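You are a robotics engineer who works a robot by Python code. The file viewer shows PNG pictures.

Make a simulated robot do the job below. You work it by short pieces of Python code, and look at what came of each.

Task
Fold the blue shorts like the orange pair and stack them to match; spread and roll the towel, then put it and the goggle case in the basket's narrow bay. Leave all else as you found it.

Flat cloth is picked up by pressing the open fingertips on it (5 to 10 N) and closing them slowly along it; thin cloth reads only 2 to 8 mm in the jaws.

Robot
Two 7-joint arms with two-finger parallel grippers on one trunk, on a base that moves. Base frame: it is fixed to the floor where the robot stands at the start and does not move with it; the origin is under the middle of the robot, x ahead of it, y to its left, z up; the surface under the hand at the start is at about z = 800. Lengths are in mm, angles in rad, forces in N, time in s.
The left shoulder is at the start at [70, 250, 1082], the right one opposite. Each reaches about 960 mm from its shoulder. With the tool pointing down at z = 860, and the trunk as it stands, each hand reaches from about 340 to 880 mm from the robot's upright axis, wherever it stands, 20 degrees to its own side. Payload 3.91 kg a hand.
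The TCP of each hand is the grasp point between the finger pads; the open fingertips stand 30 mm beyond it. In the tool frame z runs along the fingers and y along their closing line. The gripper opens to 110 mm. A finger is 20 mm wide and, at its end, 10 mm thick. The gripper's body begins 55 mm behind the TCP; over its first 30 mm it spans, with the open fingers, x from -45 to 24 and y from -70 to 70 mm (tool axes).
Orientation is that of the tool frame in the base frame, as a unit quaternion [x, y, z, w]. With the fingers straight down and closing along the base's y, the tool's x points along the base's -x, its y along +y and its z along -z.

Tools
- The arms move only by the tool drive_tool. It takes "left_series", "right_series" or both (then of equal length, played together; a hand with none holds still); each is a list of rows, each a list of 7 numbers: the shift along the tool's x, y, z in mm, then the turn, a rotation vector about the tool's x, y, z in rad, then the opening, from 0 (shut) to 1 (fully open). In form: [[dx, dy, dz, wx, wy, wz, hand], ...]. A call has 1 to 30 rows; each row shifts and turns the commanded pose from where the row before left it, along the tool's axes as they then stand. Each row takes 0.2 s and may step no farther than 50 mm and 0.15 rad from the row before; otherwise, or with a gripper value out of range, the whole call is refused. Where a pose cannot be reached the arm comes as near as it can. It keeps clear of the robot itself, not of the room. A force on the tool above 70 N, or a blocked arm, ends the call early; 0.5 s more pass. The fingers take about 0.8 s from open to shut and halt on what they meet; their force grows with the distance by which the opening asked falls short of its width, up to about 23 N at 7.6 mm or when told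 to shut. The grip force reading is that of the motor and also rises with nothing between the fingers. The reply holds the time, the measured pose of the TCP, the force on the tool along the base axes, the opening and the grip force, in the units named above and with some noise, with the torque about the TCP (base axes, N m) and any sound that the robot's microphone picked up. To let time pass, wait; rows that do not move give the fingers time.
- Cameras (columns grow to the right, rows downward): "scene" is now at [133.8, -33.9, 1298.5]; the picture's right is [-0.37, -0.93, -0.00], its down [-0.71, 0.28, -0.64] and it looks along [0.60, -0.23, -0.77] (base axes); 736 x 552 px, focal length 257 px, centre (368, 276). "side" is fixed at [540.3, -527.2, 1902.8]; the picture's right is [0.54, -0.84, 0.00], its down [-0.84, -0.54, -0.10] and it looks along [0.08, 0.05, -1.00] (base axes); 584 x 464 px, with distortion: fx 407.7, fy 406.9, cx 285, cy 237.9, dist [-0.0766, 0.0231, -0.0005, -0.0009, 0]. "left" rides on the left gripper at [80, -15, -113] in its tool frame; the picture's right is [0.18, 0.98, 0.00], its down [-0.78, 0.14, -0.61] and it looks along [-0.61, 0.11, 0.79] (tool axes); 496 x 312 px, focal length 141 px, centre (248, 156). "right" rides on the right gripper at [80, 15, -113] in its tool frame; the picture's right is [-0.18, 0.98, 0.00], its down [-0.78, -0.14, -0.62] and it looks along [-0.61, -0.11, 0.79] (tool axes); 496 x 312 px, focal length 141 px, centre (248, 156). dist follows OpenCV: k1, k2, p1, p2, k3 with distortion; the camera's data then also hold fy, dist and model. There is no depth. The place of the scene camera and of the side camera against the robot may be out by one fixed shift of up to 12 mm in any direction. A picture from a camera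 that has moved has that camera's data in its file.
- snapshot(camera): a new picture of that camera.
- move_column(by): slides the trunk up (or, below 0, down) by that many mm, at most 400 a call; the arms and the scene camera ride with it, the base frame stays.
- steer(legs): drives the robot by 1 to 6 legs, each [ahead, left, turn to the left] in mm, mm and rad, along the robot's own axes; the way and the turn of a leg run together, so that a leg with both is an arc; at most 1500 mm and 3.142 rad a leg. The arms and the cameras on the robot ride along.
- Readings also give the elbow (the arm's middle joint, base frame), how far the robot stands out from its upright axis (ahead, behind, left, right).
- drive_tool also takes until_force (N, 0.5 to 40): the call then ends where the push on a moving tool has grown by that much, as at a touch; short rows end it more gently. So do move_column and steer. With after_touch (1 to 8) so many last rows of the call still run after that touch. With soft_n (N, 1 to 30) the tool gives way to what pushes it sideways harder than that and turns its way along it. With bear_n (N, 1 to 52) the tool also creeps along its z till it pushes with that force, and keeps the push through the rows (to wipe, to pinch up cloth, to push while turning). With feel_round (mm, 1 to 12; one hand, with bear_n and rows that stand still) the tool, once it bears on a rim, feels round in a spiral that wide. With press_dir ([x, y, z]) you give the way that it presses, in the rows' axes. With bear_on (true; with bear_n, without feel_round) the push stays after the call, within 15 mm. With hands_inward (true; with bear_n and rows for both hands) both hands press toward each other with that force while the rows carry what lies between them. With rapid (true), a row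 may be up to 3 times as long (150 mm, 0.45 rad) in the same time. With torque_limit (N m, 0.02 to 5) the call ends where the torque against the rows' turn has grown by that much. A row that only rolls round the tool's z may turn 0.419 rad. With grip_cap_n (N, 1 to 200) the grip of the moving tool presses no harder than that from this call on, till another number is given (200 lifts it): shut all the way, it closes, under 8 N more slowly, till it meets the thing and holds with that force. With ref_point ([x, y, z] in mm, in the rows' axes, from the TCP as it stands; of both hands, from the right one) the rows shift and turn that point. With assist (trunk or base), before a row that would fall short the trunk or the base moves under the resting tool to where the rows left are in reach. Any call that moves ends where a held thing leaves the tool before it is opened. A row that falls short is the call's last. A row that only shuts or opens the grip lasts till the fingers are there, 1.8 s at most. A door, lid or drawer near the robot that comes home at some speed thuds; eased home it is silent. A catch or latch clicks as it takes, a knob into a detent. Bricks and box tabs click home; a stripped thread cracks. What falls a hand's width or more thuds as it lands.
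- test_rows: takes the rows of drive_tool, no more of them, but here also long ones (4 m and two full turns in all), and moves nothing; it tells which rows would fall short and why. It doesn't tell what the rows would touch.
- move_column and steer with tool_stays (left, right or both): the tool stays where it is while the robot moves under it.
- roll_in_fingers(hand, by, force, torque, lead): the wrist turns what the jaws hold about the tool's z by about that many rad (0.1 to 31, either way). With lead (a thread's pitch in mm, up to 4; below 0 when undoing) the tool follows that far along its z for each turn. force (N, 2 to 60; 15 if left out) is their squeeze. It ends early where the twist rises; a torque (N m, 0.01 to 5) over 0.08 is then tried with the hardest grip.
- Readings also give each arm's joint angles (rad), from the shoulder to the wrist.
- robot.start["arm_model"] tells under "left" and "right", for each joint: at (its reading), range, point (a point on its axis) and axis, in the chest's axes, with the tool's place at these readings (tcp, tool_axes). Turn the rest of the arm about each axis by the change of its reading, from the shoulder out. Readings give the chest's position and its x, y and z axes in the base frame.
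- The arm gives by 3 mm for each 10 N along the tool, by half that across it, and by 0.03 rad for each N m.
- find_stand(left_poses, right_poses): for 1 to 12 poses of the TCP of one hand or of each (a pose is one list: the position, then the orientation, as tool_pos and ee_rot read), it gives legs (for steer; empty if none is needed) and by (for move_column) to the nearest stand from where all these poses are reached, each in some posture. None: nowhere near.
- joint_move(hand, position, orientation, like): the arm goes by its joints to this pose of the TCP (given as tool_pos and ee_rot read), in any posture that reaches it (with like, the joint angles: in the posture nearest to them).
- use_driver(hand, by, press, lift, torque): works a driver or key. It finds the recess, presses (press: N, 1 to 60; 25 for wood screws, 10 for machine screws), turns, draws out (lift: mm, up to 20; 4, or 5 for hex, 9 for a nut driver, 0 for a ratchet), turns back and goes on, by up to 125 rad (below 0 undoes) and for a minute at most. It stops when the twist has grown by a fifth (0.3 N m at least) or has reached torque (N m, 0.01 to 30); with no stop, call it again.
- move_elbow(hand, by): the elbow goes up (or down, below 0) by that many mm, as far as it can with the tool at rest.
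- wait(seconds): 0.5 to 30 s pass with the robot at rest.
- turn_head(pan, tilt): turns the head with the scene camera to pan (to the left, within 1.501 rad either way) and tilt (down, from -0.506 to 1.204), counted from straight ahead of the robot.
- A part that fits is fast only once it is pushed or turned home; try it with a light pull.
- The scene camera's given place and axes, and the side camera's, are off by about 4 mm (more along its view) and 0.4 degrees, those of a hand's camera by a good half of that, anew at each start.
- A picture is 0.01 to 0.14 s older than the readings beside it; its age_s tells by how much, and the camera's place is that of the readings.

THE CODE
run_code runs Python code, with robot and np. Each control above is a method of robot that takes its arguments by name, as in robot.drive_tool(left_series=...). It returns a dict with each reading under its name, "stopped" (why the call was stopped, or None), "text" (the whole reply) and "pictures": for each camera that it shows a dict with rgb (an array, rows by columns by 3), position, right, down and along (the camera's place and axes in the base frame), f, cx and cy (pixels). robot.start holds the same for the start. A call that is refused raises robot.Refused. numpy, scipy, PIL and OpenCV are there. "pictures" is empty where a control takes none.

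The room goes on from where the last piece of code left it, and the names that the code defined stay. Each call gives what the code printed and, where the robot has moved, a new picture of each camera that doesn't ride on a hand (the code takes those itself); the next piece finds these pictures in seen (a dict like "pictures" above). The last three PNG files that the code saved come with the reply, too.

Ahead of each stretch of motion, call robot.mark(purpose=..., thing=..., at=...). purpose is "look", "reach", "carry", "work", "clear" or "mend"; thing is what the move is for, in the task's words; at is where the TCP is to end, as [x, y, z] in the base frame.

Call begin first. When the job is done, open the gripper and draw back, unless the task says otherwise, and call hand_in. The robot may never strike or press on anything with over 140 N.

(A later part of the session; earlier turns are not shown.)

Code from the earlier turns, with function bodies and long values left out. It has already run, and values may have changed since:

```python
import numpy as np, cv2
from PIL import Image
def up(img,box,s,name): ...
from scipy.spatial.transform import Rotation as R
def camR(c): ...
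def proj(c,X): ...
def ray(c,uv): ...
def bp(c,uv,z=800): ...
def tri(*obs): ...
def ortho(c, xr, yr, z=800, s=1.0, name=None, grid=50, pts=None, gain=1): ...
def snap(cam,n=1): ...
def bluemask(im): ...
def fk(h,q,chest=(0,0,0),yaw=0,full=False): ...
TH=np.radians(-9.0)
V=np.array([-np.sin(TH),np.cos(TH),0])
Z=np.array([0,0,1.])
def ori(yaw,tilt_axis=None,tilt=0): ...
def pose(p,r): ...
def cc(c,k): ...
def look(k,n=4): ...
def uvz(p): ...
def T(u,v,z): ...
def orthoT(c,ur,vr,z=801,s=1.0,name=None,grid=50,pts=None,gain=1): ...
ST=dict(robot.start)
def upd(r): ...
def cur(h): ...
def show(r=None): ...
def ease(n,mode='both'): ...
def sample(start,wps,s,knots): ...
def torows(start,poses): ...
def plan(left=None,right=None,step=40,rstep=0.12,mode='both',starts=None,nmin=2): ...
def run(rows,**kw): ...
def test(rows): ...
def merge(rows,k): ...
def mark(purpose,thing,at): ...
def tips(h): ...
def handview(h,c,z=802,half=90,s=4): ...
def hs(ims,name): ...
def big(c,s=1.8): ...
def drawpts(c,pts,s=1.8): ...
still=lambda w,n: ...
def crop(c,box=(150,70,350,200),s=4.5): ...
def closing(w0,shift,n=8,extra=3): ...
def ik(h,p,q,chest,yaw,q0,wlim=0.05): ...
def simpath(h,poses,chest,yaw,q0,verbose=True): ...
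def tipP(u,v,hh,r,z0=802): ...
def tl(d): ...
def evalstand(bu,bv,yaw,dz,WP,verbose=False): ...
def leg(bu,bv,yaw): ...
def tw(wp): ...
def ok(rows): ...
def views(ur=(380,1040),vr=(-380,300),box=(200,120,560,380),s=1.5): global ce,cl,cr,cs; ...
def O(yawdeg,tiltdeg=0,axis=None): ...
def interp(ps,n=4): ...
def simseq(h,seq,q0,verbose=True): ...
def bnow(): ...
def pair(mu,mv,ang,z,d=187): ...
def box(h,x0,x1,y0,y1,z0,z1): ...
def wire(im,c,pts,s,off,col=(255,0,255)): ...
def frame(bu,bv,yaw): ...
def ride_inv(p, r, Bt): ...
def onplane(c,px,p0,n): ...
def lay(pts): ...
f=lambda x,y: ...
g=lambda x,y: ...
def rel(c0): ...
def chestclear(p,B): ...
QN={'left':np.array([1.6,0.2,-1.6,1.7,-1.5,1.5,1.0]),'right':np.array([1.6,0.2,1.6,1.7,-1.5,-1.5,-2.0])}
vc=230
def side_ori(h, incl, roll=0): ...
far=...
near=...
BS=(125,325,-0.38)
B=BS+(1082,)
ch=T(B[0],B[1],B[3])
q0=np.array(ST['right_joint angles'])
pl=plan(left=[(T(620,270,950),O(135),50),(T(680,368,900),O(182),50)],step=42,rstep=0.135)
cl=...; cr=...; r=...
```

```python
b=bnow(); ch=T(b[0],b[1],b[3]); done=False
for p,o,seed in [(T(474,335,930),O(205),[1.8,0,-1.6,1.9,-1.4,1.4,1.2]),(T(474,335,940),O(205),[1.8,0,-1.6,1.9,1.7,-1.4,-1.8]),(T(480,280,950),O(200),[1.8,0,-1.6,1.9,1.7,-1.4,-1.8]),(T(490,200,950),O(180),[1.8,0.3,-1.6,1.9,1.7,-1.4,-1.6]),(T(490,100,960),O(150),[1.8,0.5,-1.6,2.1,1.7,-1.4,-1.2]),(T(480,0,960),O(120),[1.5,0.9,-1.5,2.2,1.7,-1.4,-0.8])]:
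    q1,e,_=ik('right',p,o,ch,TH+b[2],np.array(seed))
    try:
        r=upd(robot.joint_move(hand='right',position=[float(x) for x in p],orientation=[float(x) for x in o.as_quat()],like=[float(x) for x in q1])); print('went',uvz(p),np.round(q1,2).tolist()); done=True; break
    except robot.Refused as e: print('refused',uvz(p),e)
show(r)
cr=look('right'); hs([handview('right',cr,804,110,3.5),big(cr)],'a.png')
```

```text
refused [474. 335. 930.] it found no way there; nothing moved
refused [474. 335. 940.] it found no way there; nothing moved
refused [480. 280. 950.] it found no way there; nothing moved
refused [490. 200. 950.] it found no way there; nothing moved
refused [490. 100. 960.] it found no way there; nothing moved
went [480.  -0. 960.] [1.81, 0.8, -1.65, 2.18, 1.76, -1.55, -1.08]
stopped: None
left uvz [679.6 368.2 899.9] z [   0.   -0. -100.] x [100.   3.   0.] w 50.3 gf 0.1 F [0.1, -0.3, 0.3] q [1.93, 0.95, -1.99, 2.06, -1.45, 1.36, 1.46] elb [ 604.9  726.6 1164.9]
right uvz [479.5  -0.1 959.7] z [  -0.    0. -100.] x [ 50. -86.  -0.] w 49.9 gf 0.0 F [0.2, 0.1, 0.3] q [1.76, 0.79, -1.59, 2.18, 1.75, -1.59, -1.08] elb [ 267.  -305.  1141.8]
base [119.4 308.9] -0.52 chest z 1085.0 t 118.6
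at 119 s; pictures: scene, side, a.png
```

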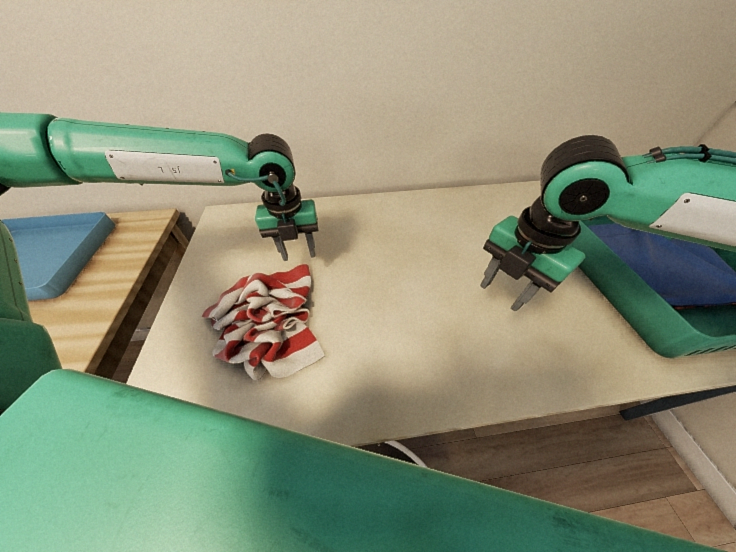

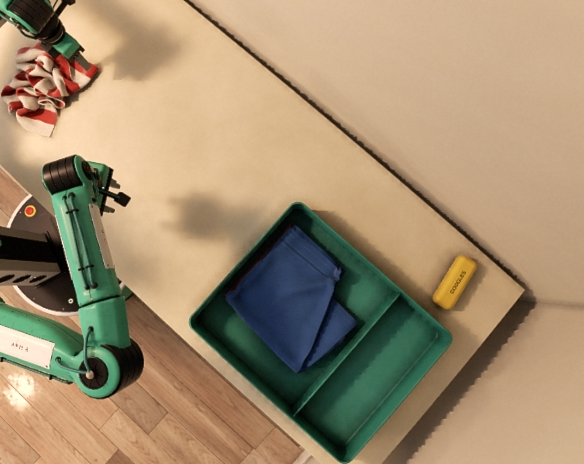

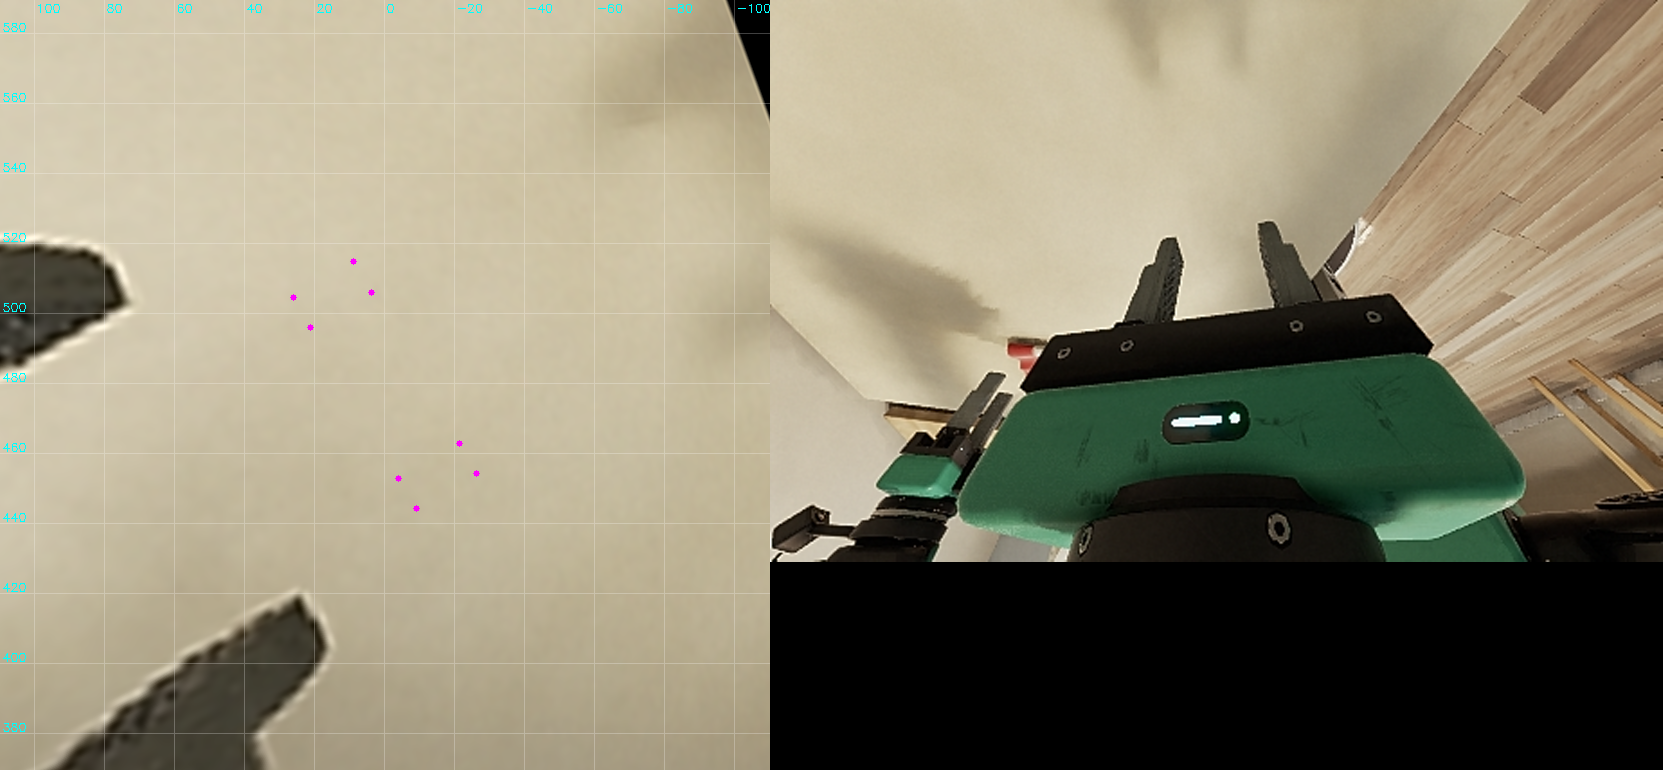

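```python
pl=plan(left=[(T(683,378,890),O(183),50),(T(686,389,872),O(184),50)],right=[(T(468,200,930),O(170),50),(T(457,348,872),O(205),50)],step=42,rstep=0.135)
if ok(pl):
    r=run(pl); show(r)
    cl=look('left'); cr=look('right'); hs([big(cl),big(cr)],'b.png')
    hs([handview('left',cl,812,90,4.5),handview('right',cr,804,90,4.5)],'a.png')
```

```text
13 rows: every row is in reach
stopped: None
left uvz [686.4 388.8 872.4] z [  -0.    0. -100.] x [100.   7.  -0.] w 50.3 gf 0.0 F [-0.1, -0.3, 0.4] q [1.89, 0.99, -2.01, 2.06, -1.5, 1.34, 1.46] elb [ 599.8  738.9 1148.9]
right uvz [458.8 347.6 871.5] z [  -0.   -0. -100.] x [91. 42. -0.] w 49.9 gf 0.1 F [0.4, -0.1, 0.3] q [1.62, -0.14, -1.66, 1.94, 1.58, -1.47, -1.86] elb [ 486.   -19.3 1101. ]
base [119.4 308.9] -0.52 chest z 1083.7 t 122.4
at 122 s; pictures: scene, side, b.png, a.png
```

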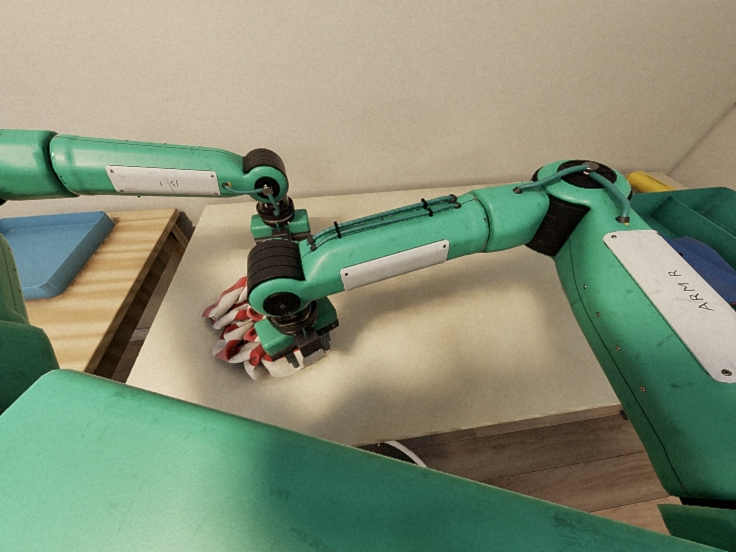

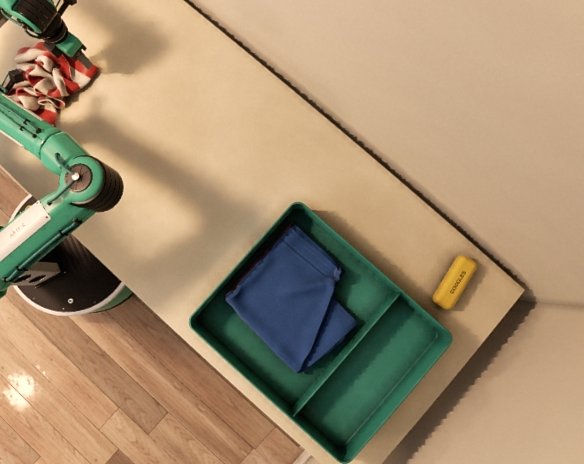

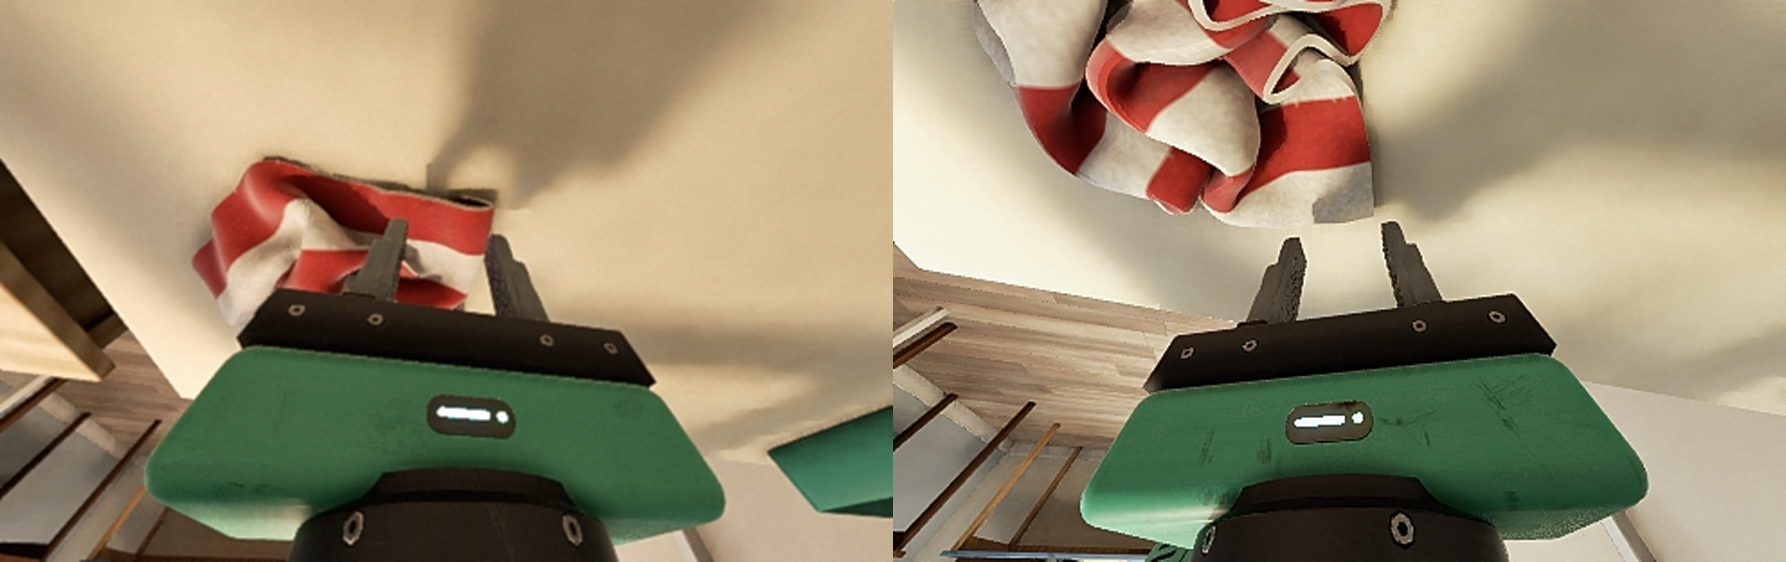

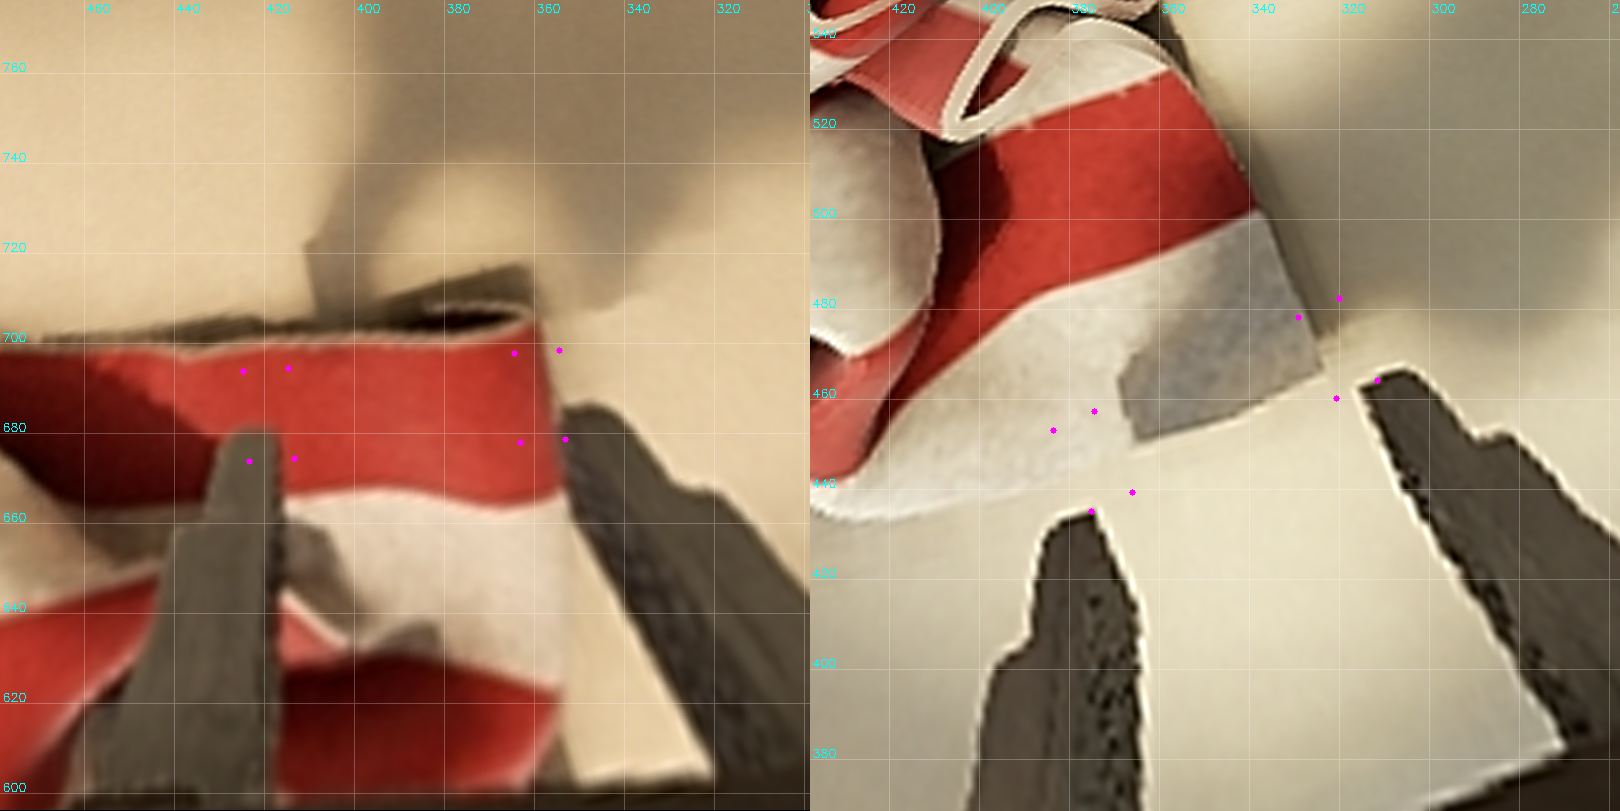

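```python
cl=look('left',10)
Image.fromarray(crop(cl,(200,85,300,180),13)).save('a.png')
cr=look('right',10)
Image.fromarray(crop(cr,(30,0,300,140),6)).save('b.png')
```

```text
at 122 s; pictures: a.png, b.png
```

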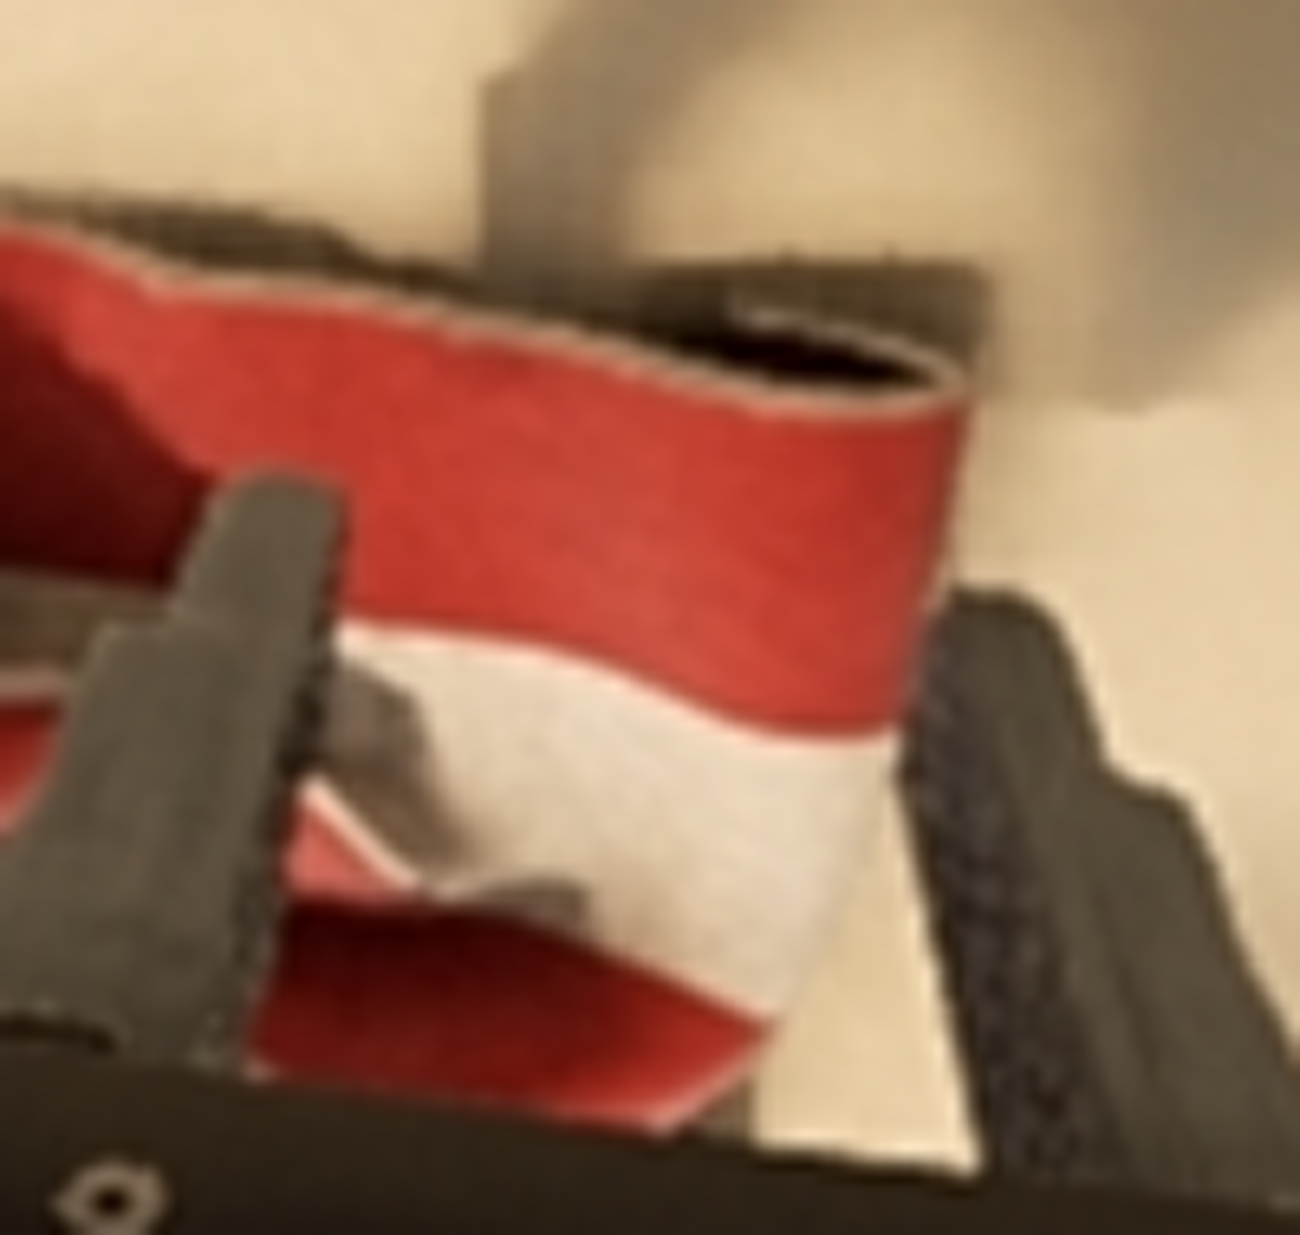

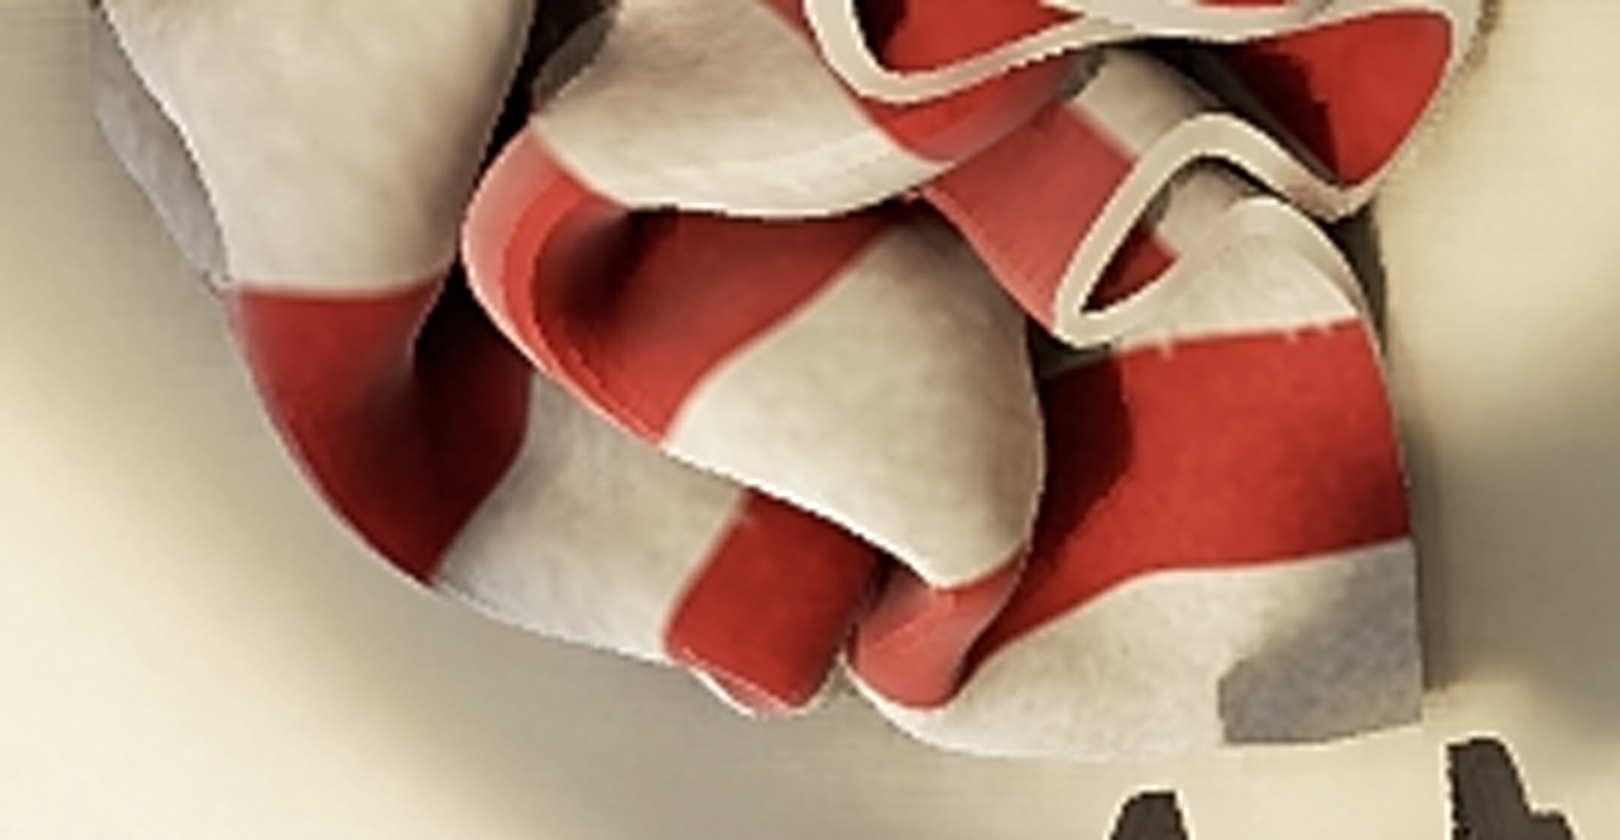

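```python
pl=plan(left=[(T(688,378,858),O(184),50),(T(688,377,840),O(184),50)],right=[(T(465,358,858),O(203),50),(T(466,360,842),O(202),50)],step=20)
if ok(pl):
    r=run(pl)
    r=run({'left_series':still(50,6),'right_series':still(50,6)},bear_n=7); show(r)
    a=[crop(look('left')),crop(look('right'))]; hs(a,'a.png')
    rows=closing(50,(0,-20),n=8,extra=3)
    r=run({'left_series':rows,'right_series':rows},bear_n=7); show(r)
    hs([crop(look('left')),crop(look('right'))],'b.png')
```

```text
2 rows: every row is in reach
stopped: None
left uvz [687.2 377.3 831. ] z [   1.    0. -100.] x [100.   8.   1.] w 50.4 gf 0.1 F [0.1, 0.1, 6.2] q [1.81, 0.94, -2.03, 2.04, -1.58, 1.27, 1.51] elb [ 612.5  722.8 1133. ]
right uvz [466.  360.4 835.5] z [   0.    0. -100.] x [93. 37.  0.] w 49.8 gf 0.0 F [0.6, -0.1, 5.5] q [1.57, -0.17, -1.72, 1.89, 1.52, -1.43, -1.83] elb [ 489.    -6.6 1078.9]
base [119.4 308.9] -0.52 chest z 1083.5 t 124.6
stopped: None
left uvz [686.6 397.1 831.6] z [  -0.   -1. -100.] x [100.   7.  -0.] w 8.2 gf 6.4 F [-0.8, -1.8, 5.8] q [1.81, 1.0, -2.03, 2.05, -1.58, 1.28, 1.46] elb [ 599.8  743.1 1128.9]
right uvz [458.7 378.  836.2] z [   0.   -0. -100.] x [93. 37.  0.] w 8.5 gf 9.8 F [0.4, -2.0, 7.6] q [1.56, -0.22, -1.71, 1.87, 1.52, -1.44, -1.8] elb [ 491.1   13.  1078. ]
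base [119.4 308.9] -0.52 chest z 1083.3 t 127.3
at 127 s; pictures: scene, side, a.png, b.png
```

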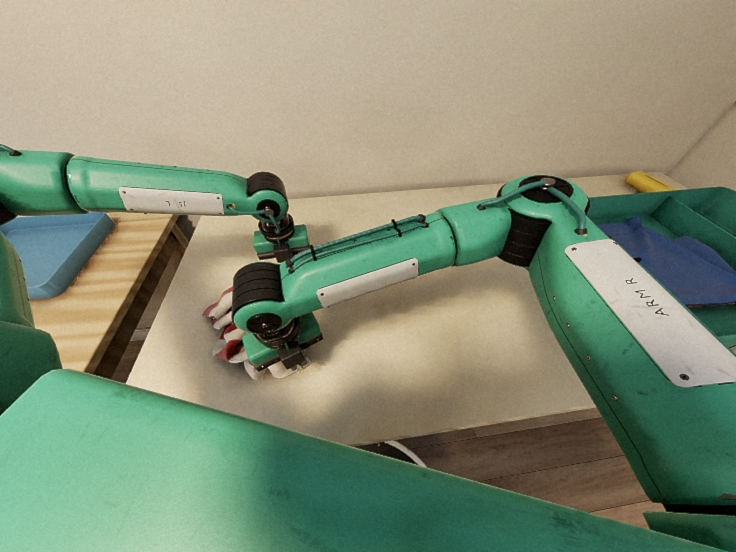

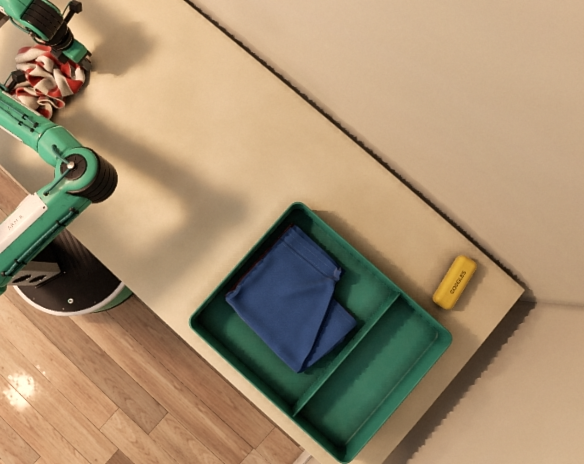

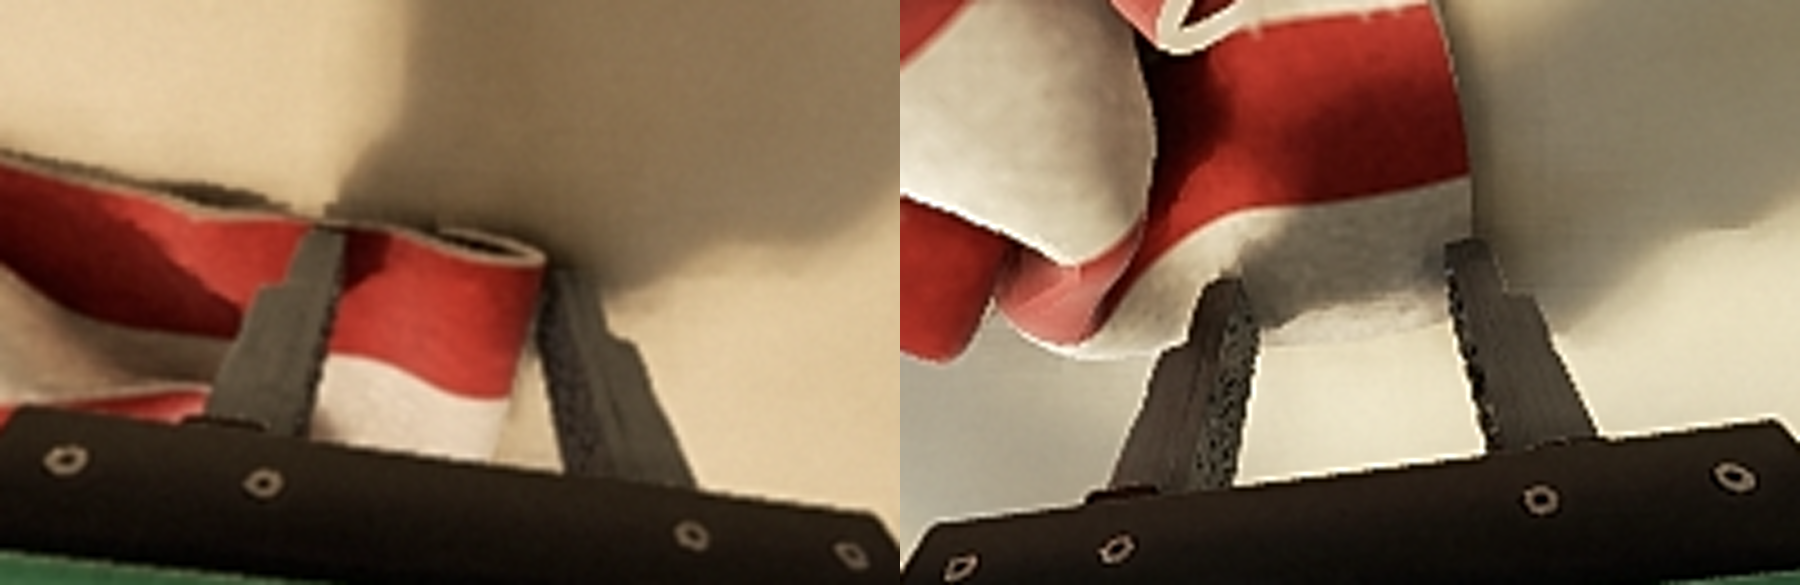

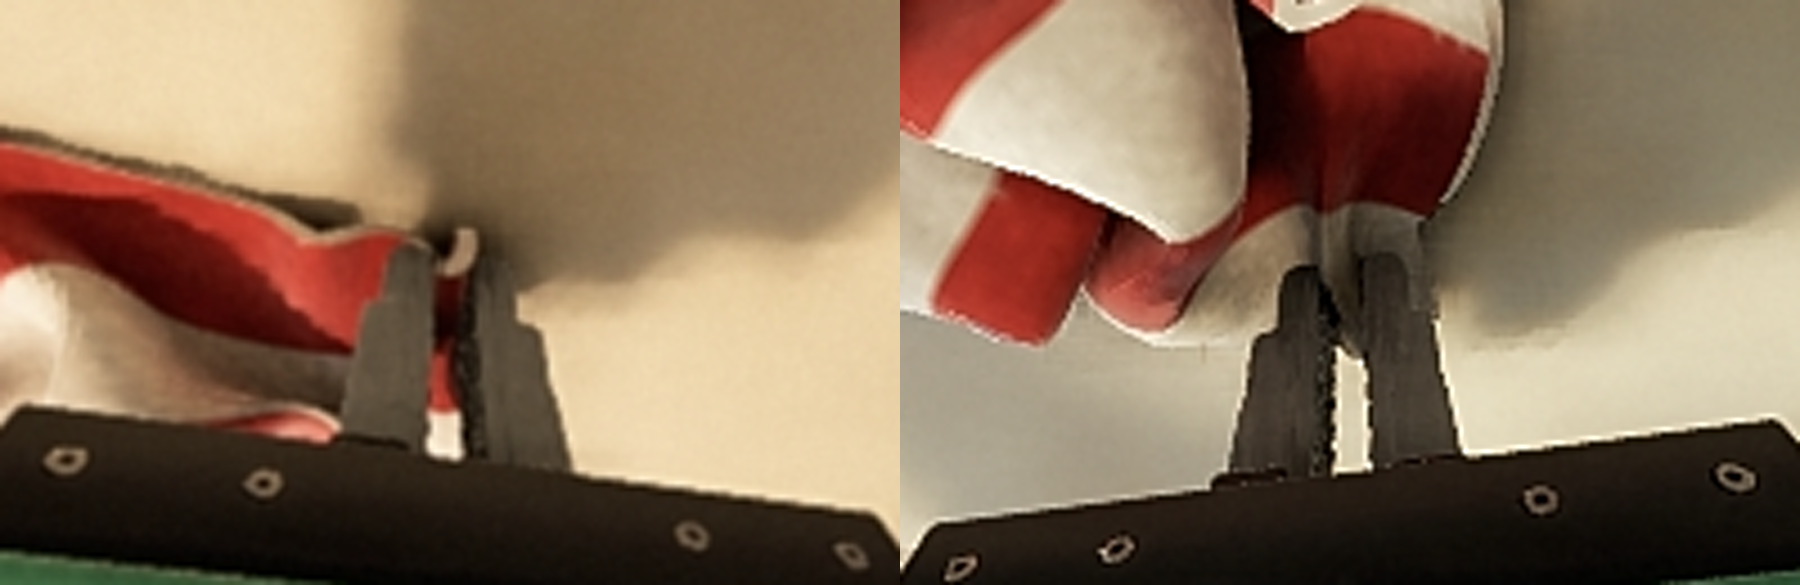

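```python
mark('work','towel',T(820,410,1150))
pl=plan(left=[(T(690,397,836),O(184),0),(T(735,400,950),O(182),0),(T(815,410,1150),O(180),0)],right=[(T(458,378,840),O(202),0),(T(440,390,953),O(190),0),(T(415,405,1153),O(180),0)],step=32)
pl={h:still(0,1)+v for h,v in pl.items()}
if ok(pl):
    r=run(pl); show(r)
    views(ur=(280,1040),vr=(0,700),box=(100,60,500,460),s=1.5)
```

```text
14 rows: every row is in reach
stopped: None
left uvz [ 813.9  407.9 1148.1] z [  -0.    0. -100.] x [100.  -0.  -0.] w 7.9 gf 6.1 F [0.4, -0.1, 0.0] q [2.17, 0.82, -1.81, 1.44, -1.2, 1.82, 0.98] elb [ 595.9  693.9 1242. ]
right uvz [ 414.3  403.9 1150.2] z [  -0.    0. -100.] x [100.   0.  -0.] w 6.2 gf 5.1 F [0.3, -0.2, -0.1] q [2.15, -0.22, -1.25, 1.7, 2.15, -1.65, -1.48] elb [ 429.8   34.6 1301.1]
base [119.4 308.9] -0.52 chest z 1084.8 t 131.3
at 134 s; pictures: scene, side, a.png, b.png, c.png
```

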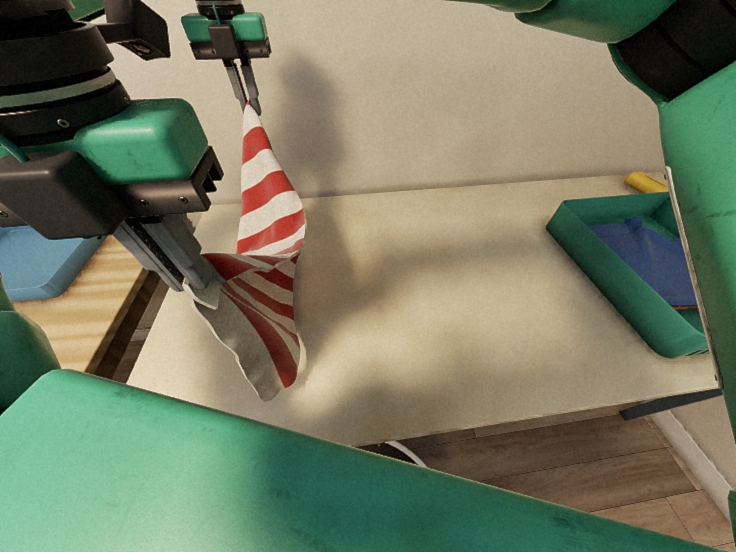

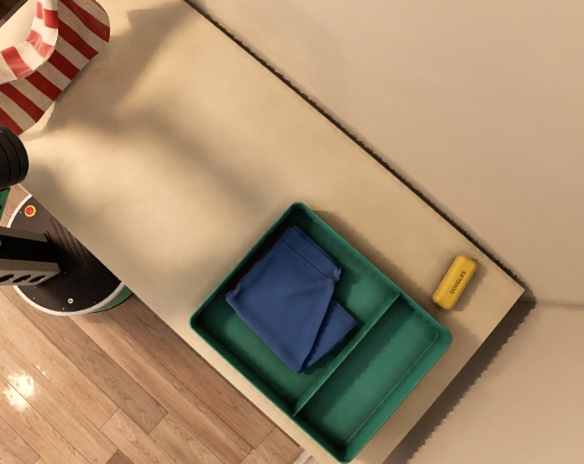

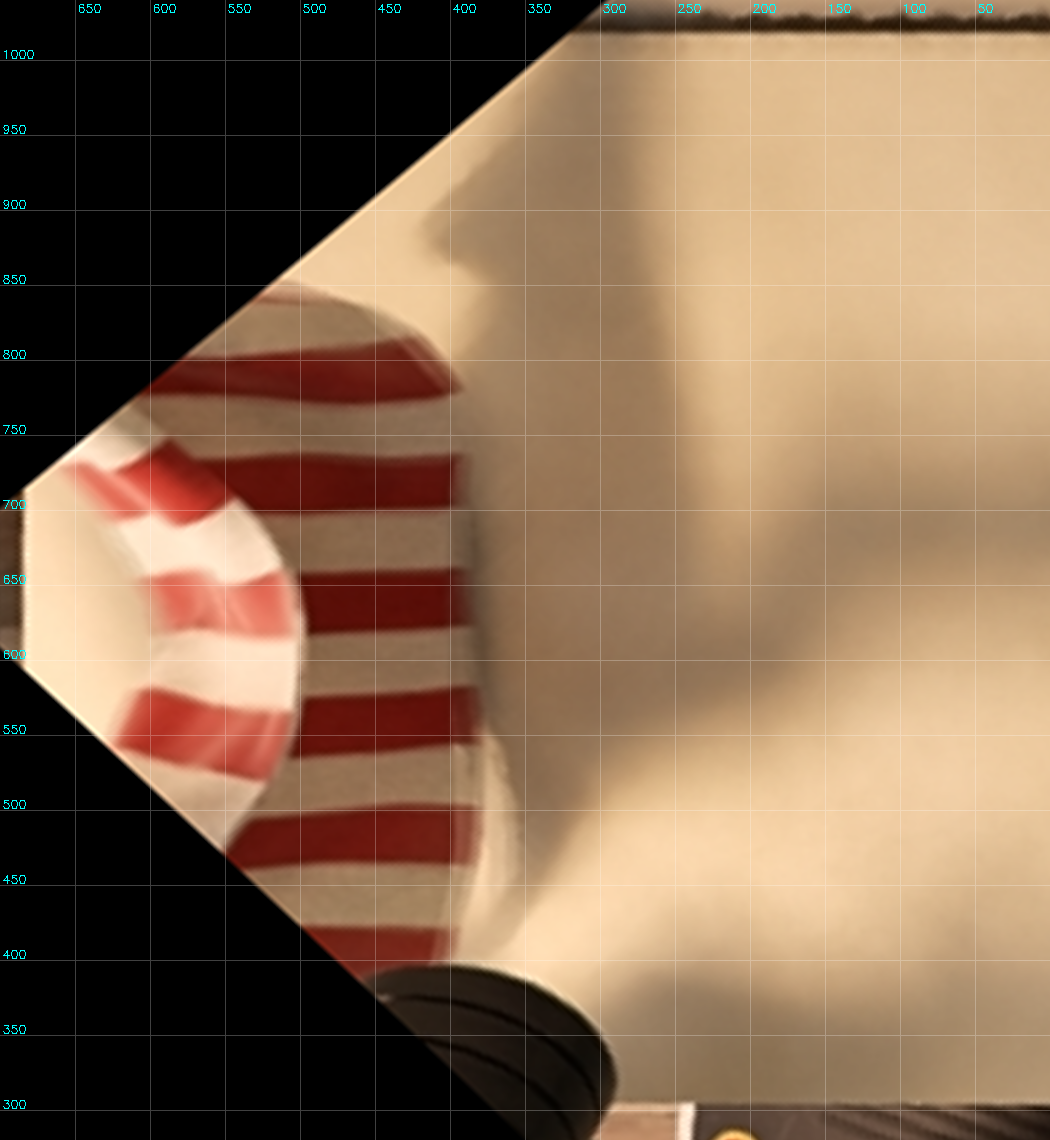

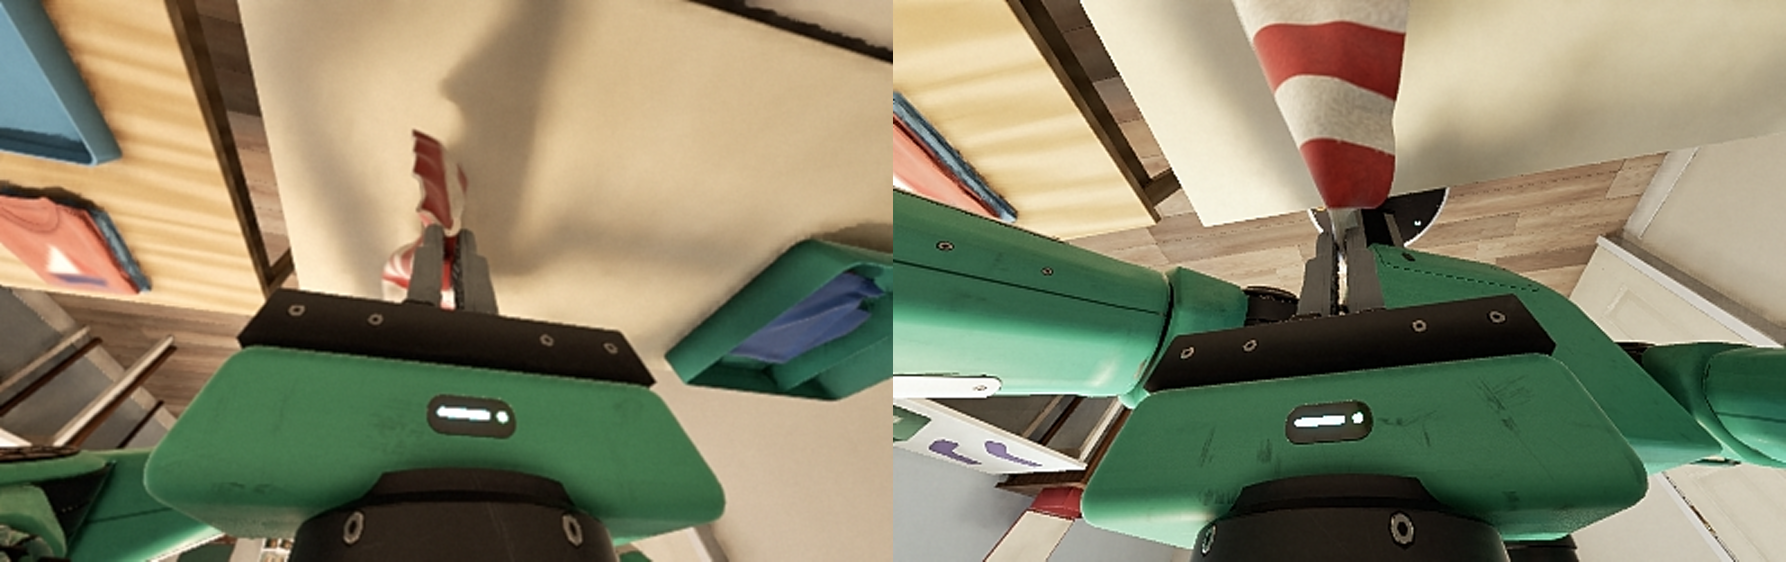

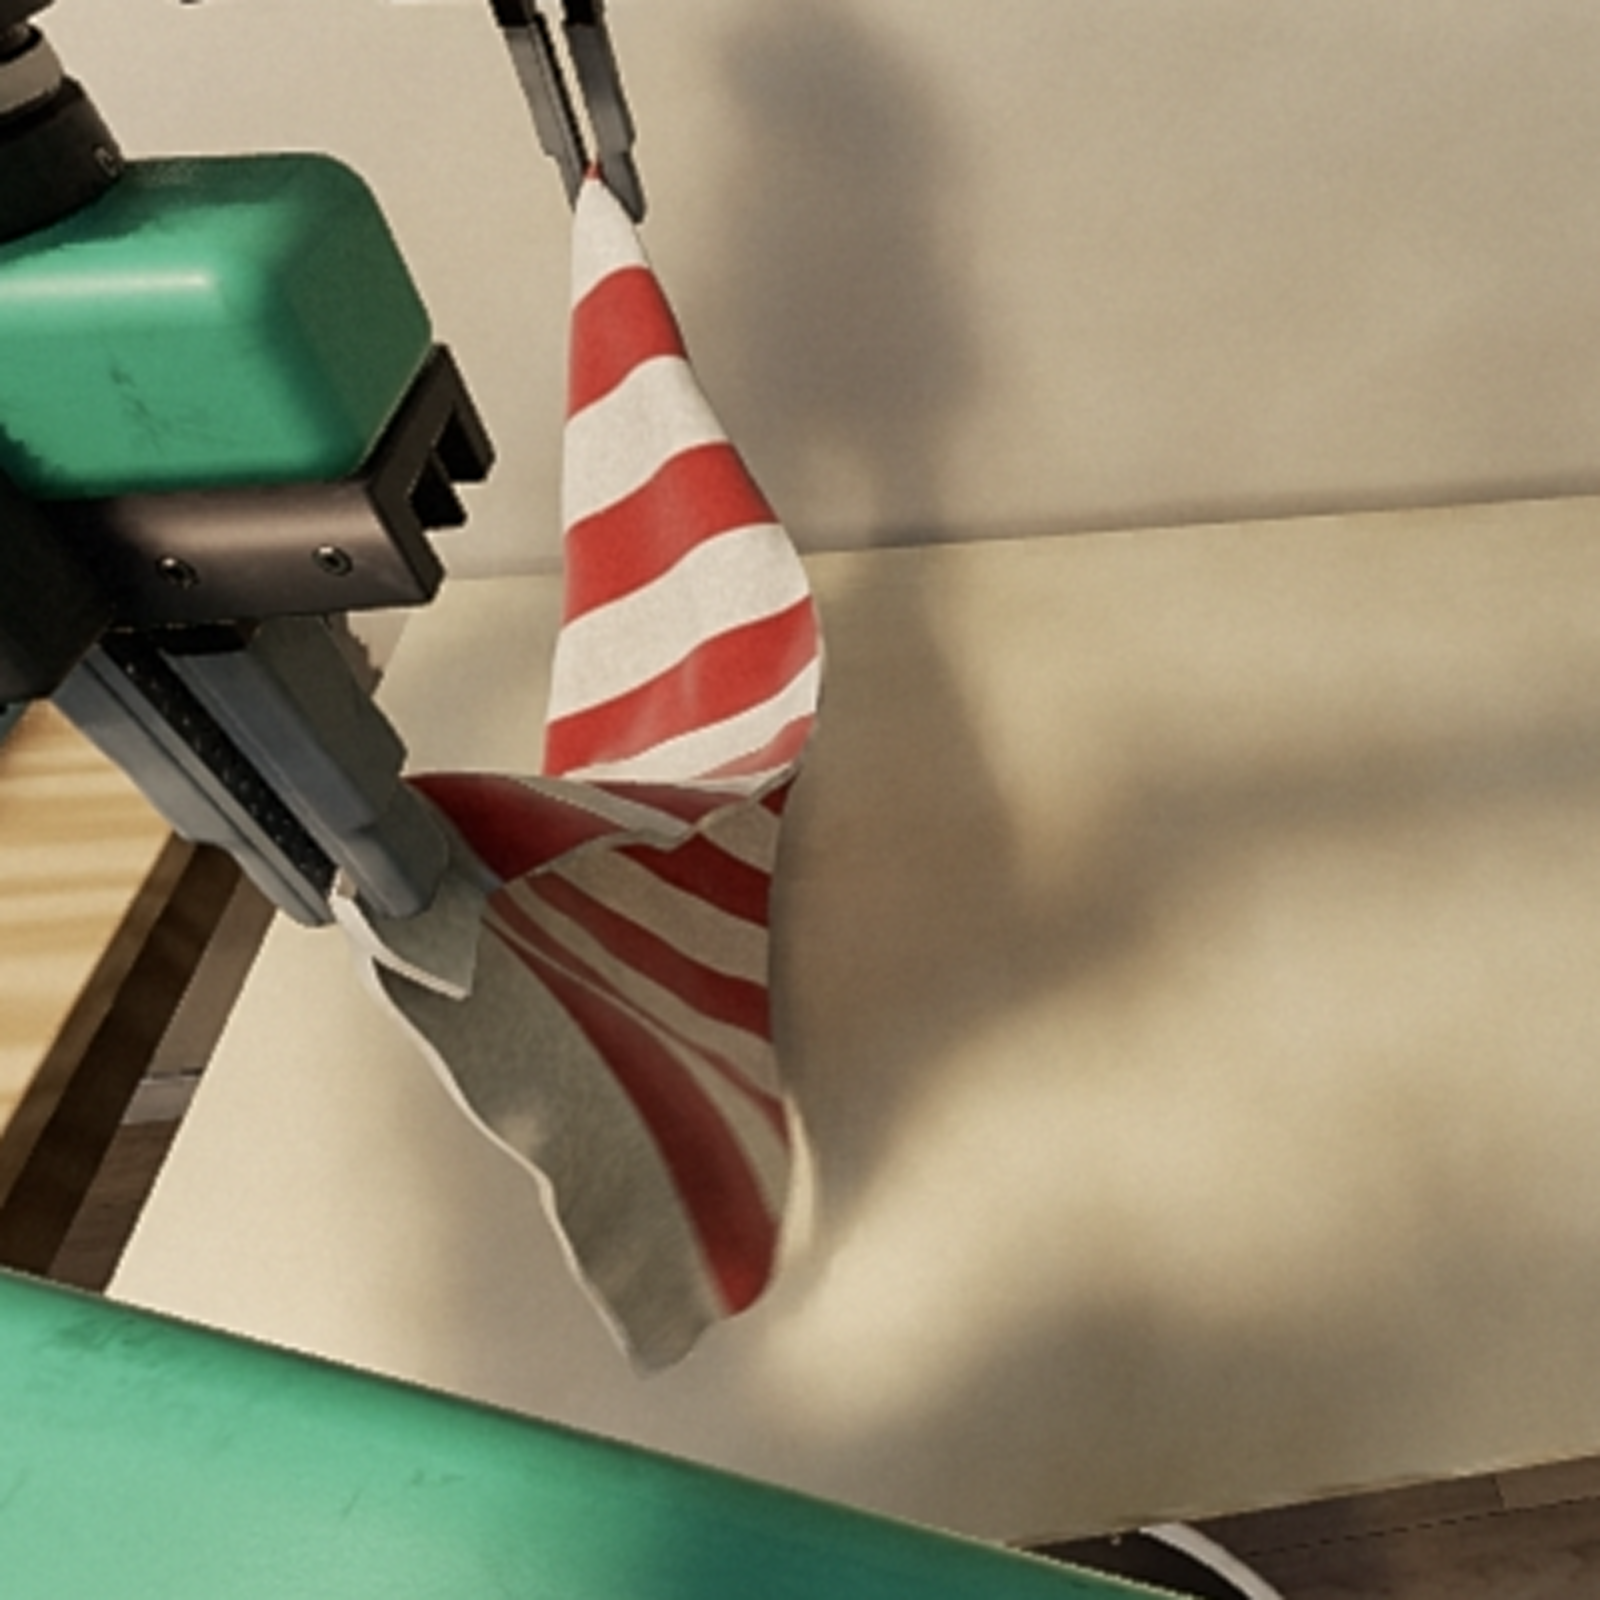

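```python
pl=plan(left=[(T(884,378,1172),O(180),0)],right=[(T(380,378,1175),O(180),0)],step=18)
if ok(pl):
    r=run(pl); show(r)
    views(ur=(280,1040),vr=(0,700),box=(100,60,500,460),s=1.5)
```

```text
7 rows: every row is in reach
stopped: None
left uvz [ 884.2  378.3 1171.3] z [  -0.    0. -100.] x [100.  -0.  -0.] w 7.9 gf 5.9 F [-0.1, -0.1, -0.4] q [2.11, 0.63, -1.8, 1.07, -1.24, 1.86, 0.81] elb [ 620.4  619.6 1253. ]
right uvz [ 380.   378.6 1175.1] z [   1.    0. -100.] x [100.  -1.   1.] w 6.2 gf 5.0 F [0.7, 0.2, 0.1] q [2.18, -0.16, -1.18, 1.79, 2.21, -1.68, -1.4] elb [ 418.2   13.5 1315.1]
base [119.4 308.9] -0.52 chest z 1084.8 t 139.1
at 142 s; pictures: scene, side, a.png, b.png, c.png
```

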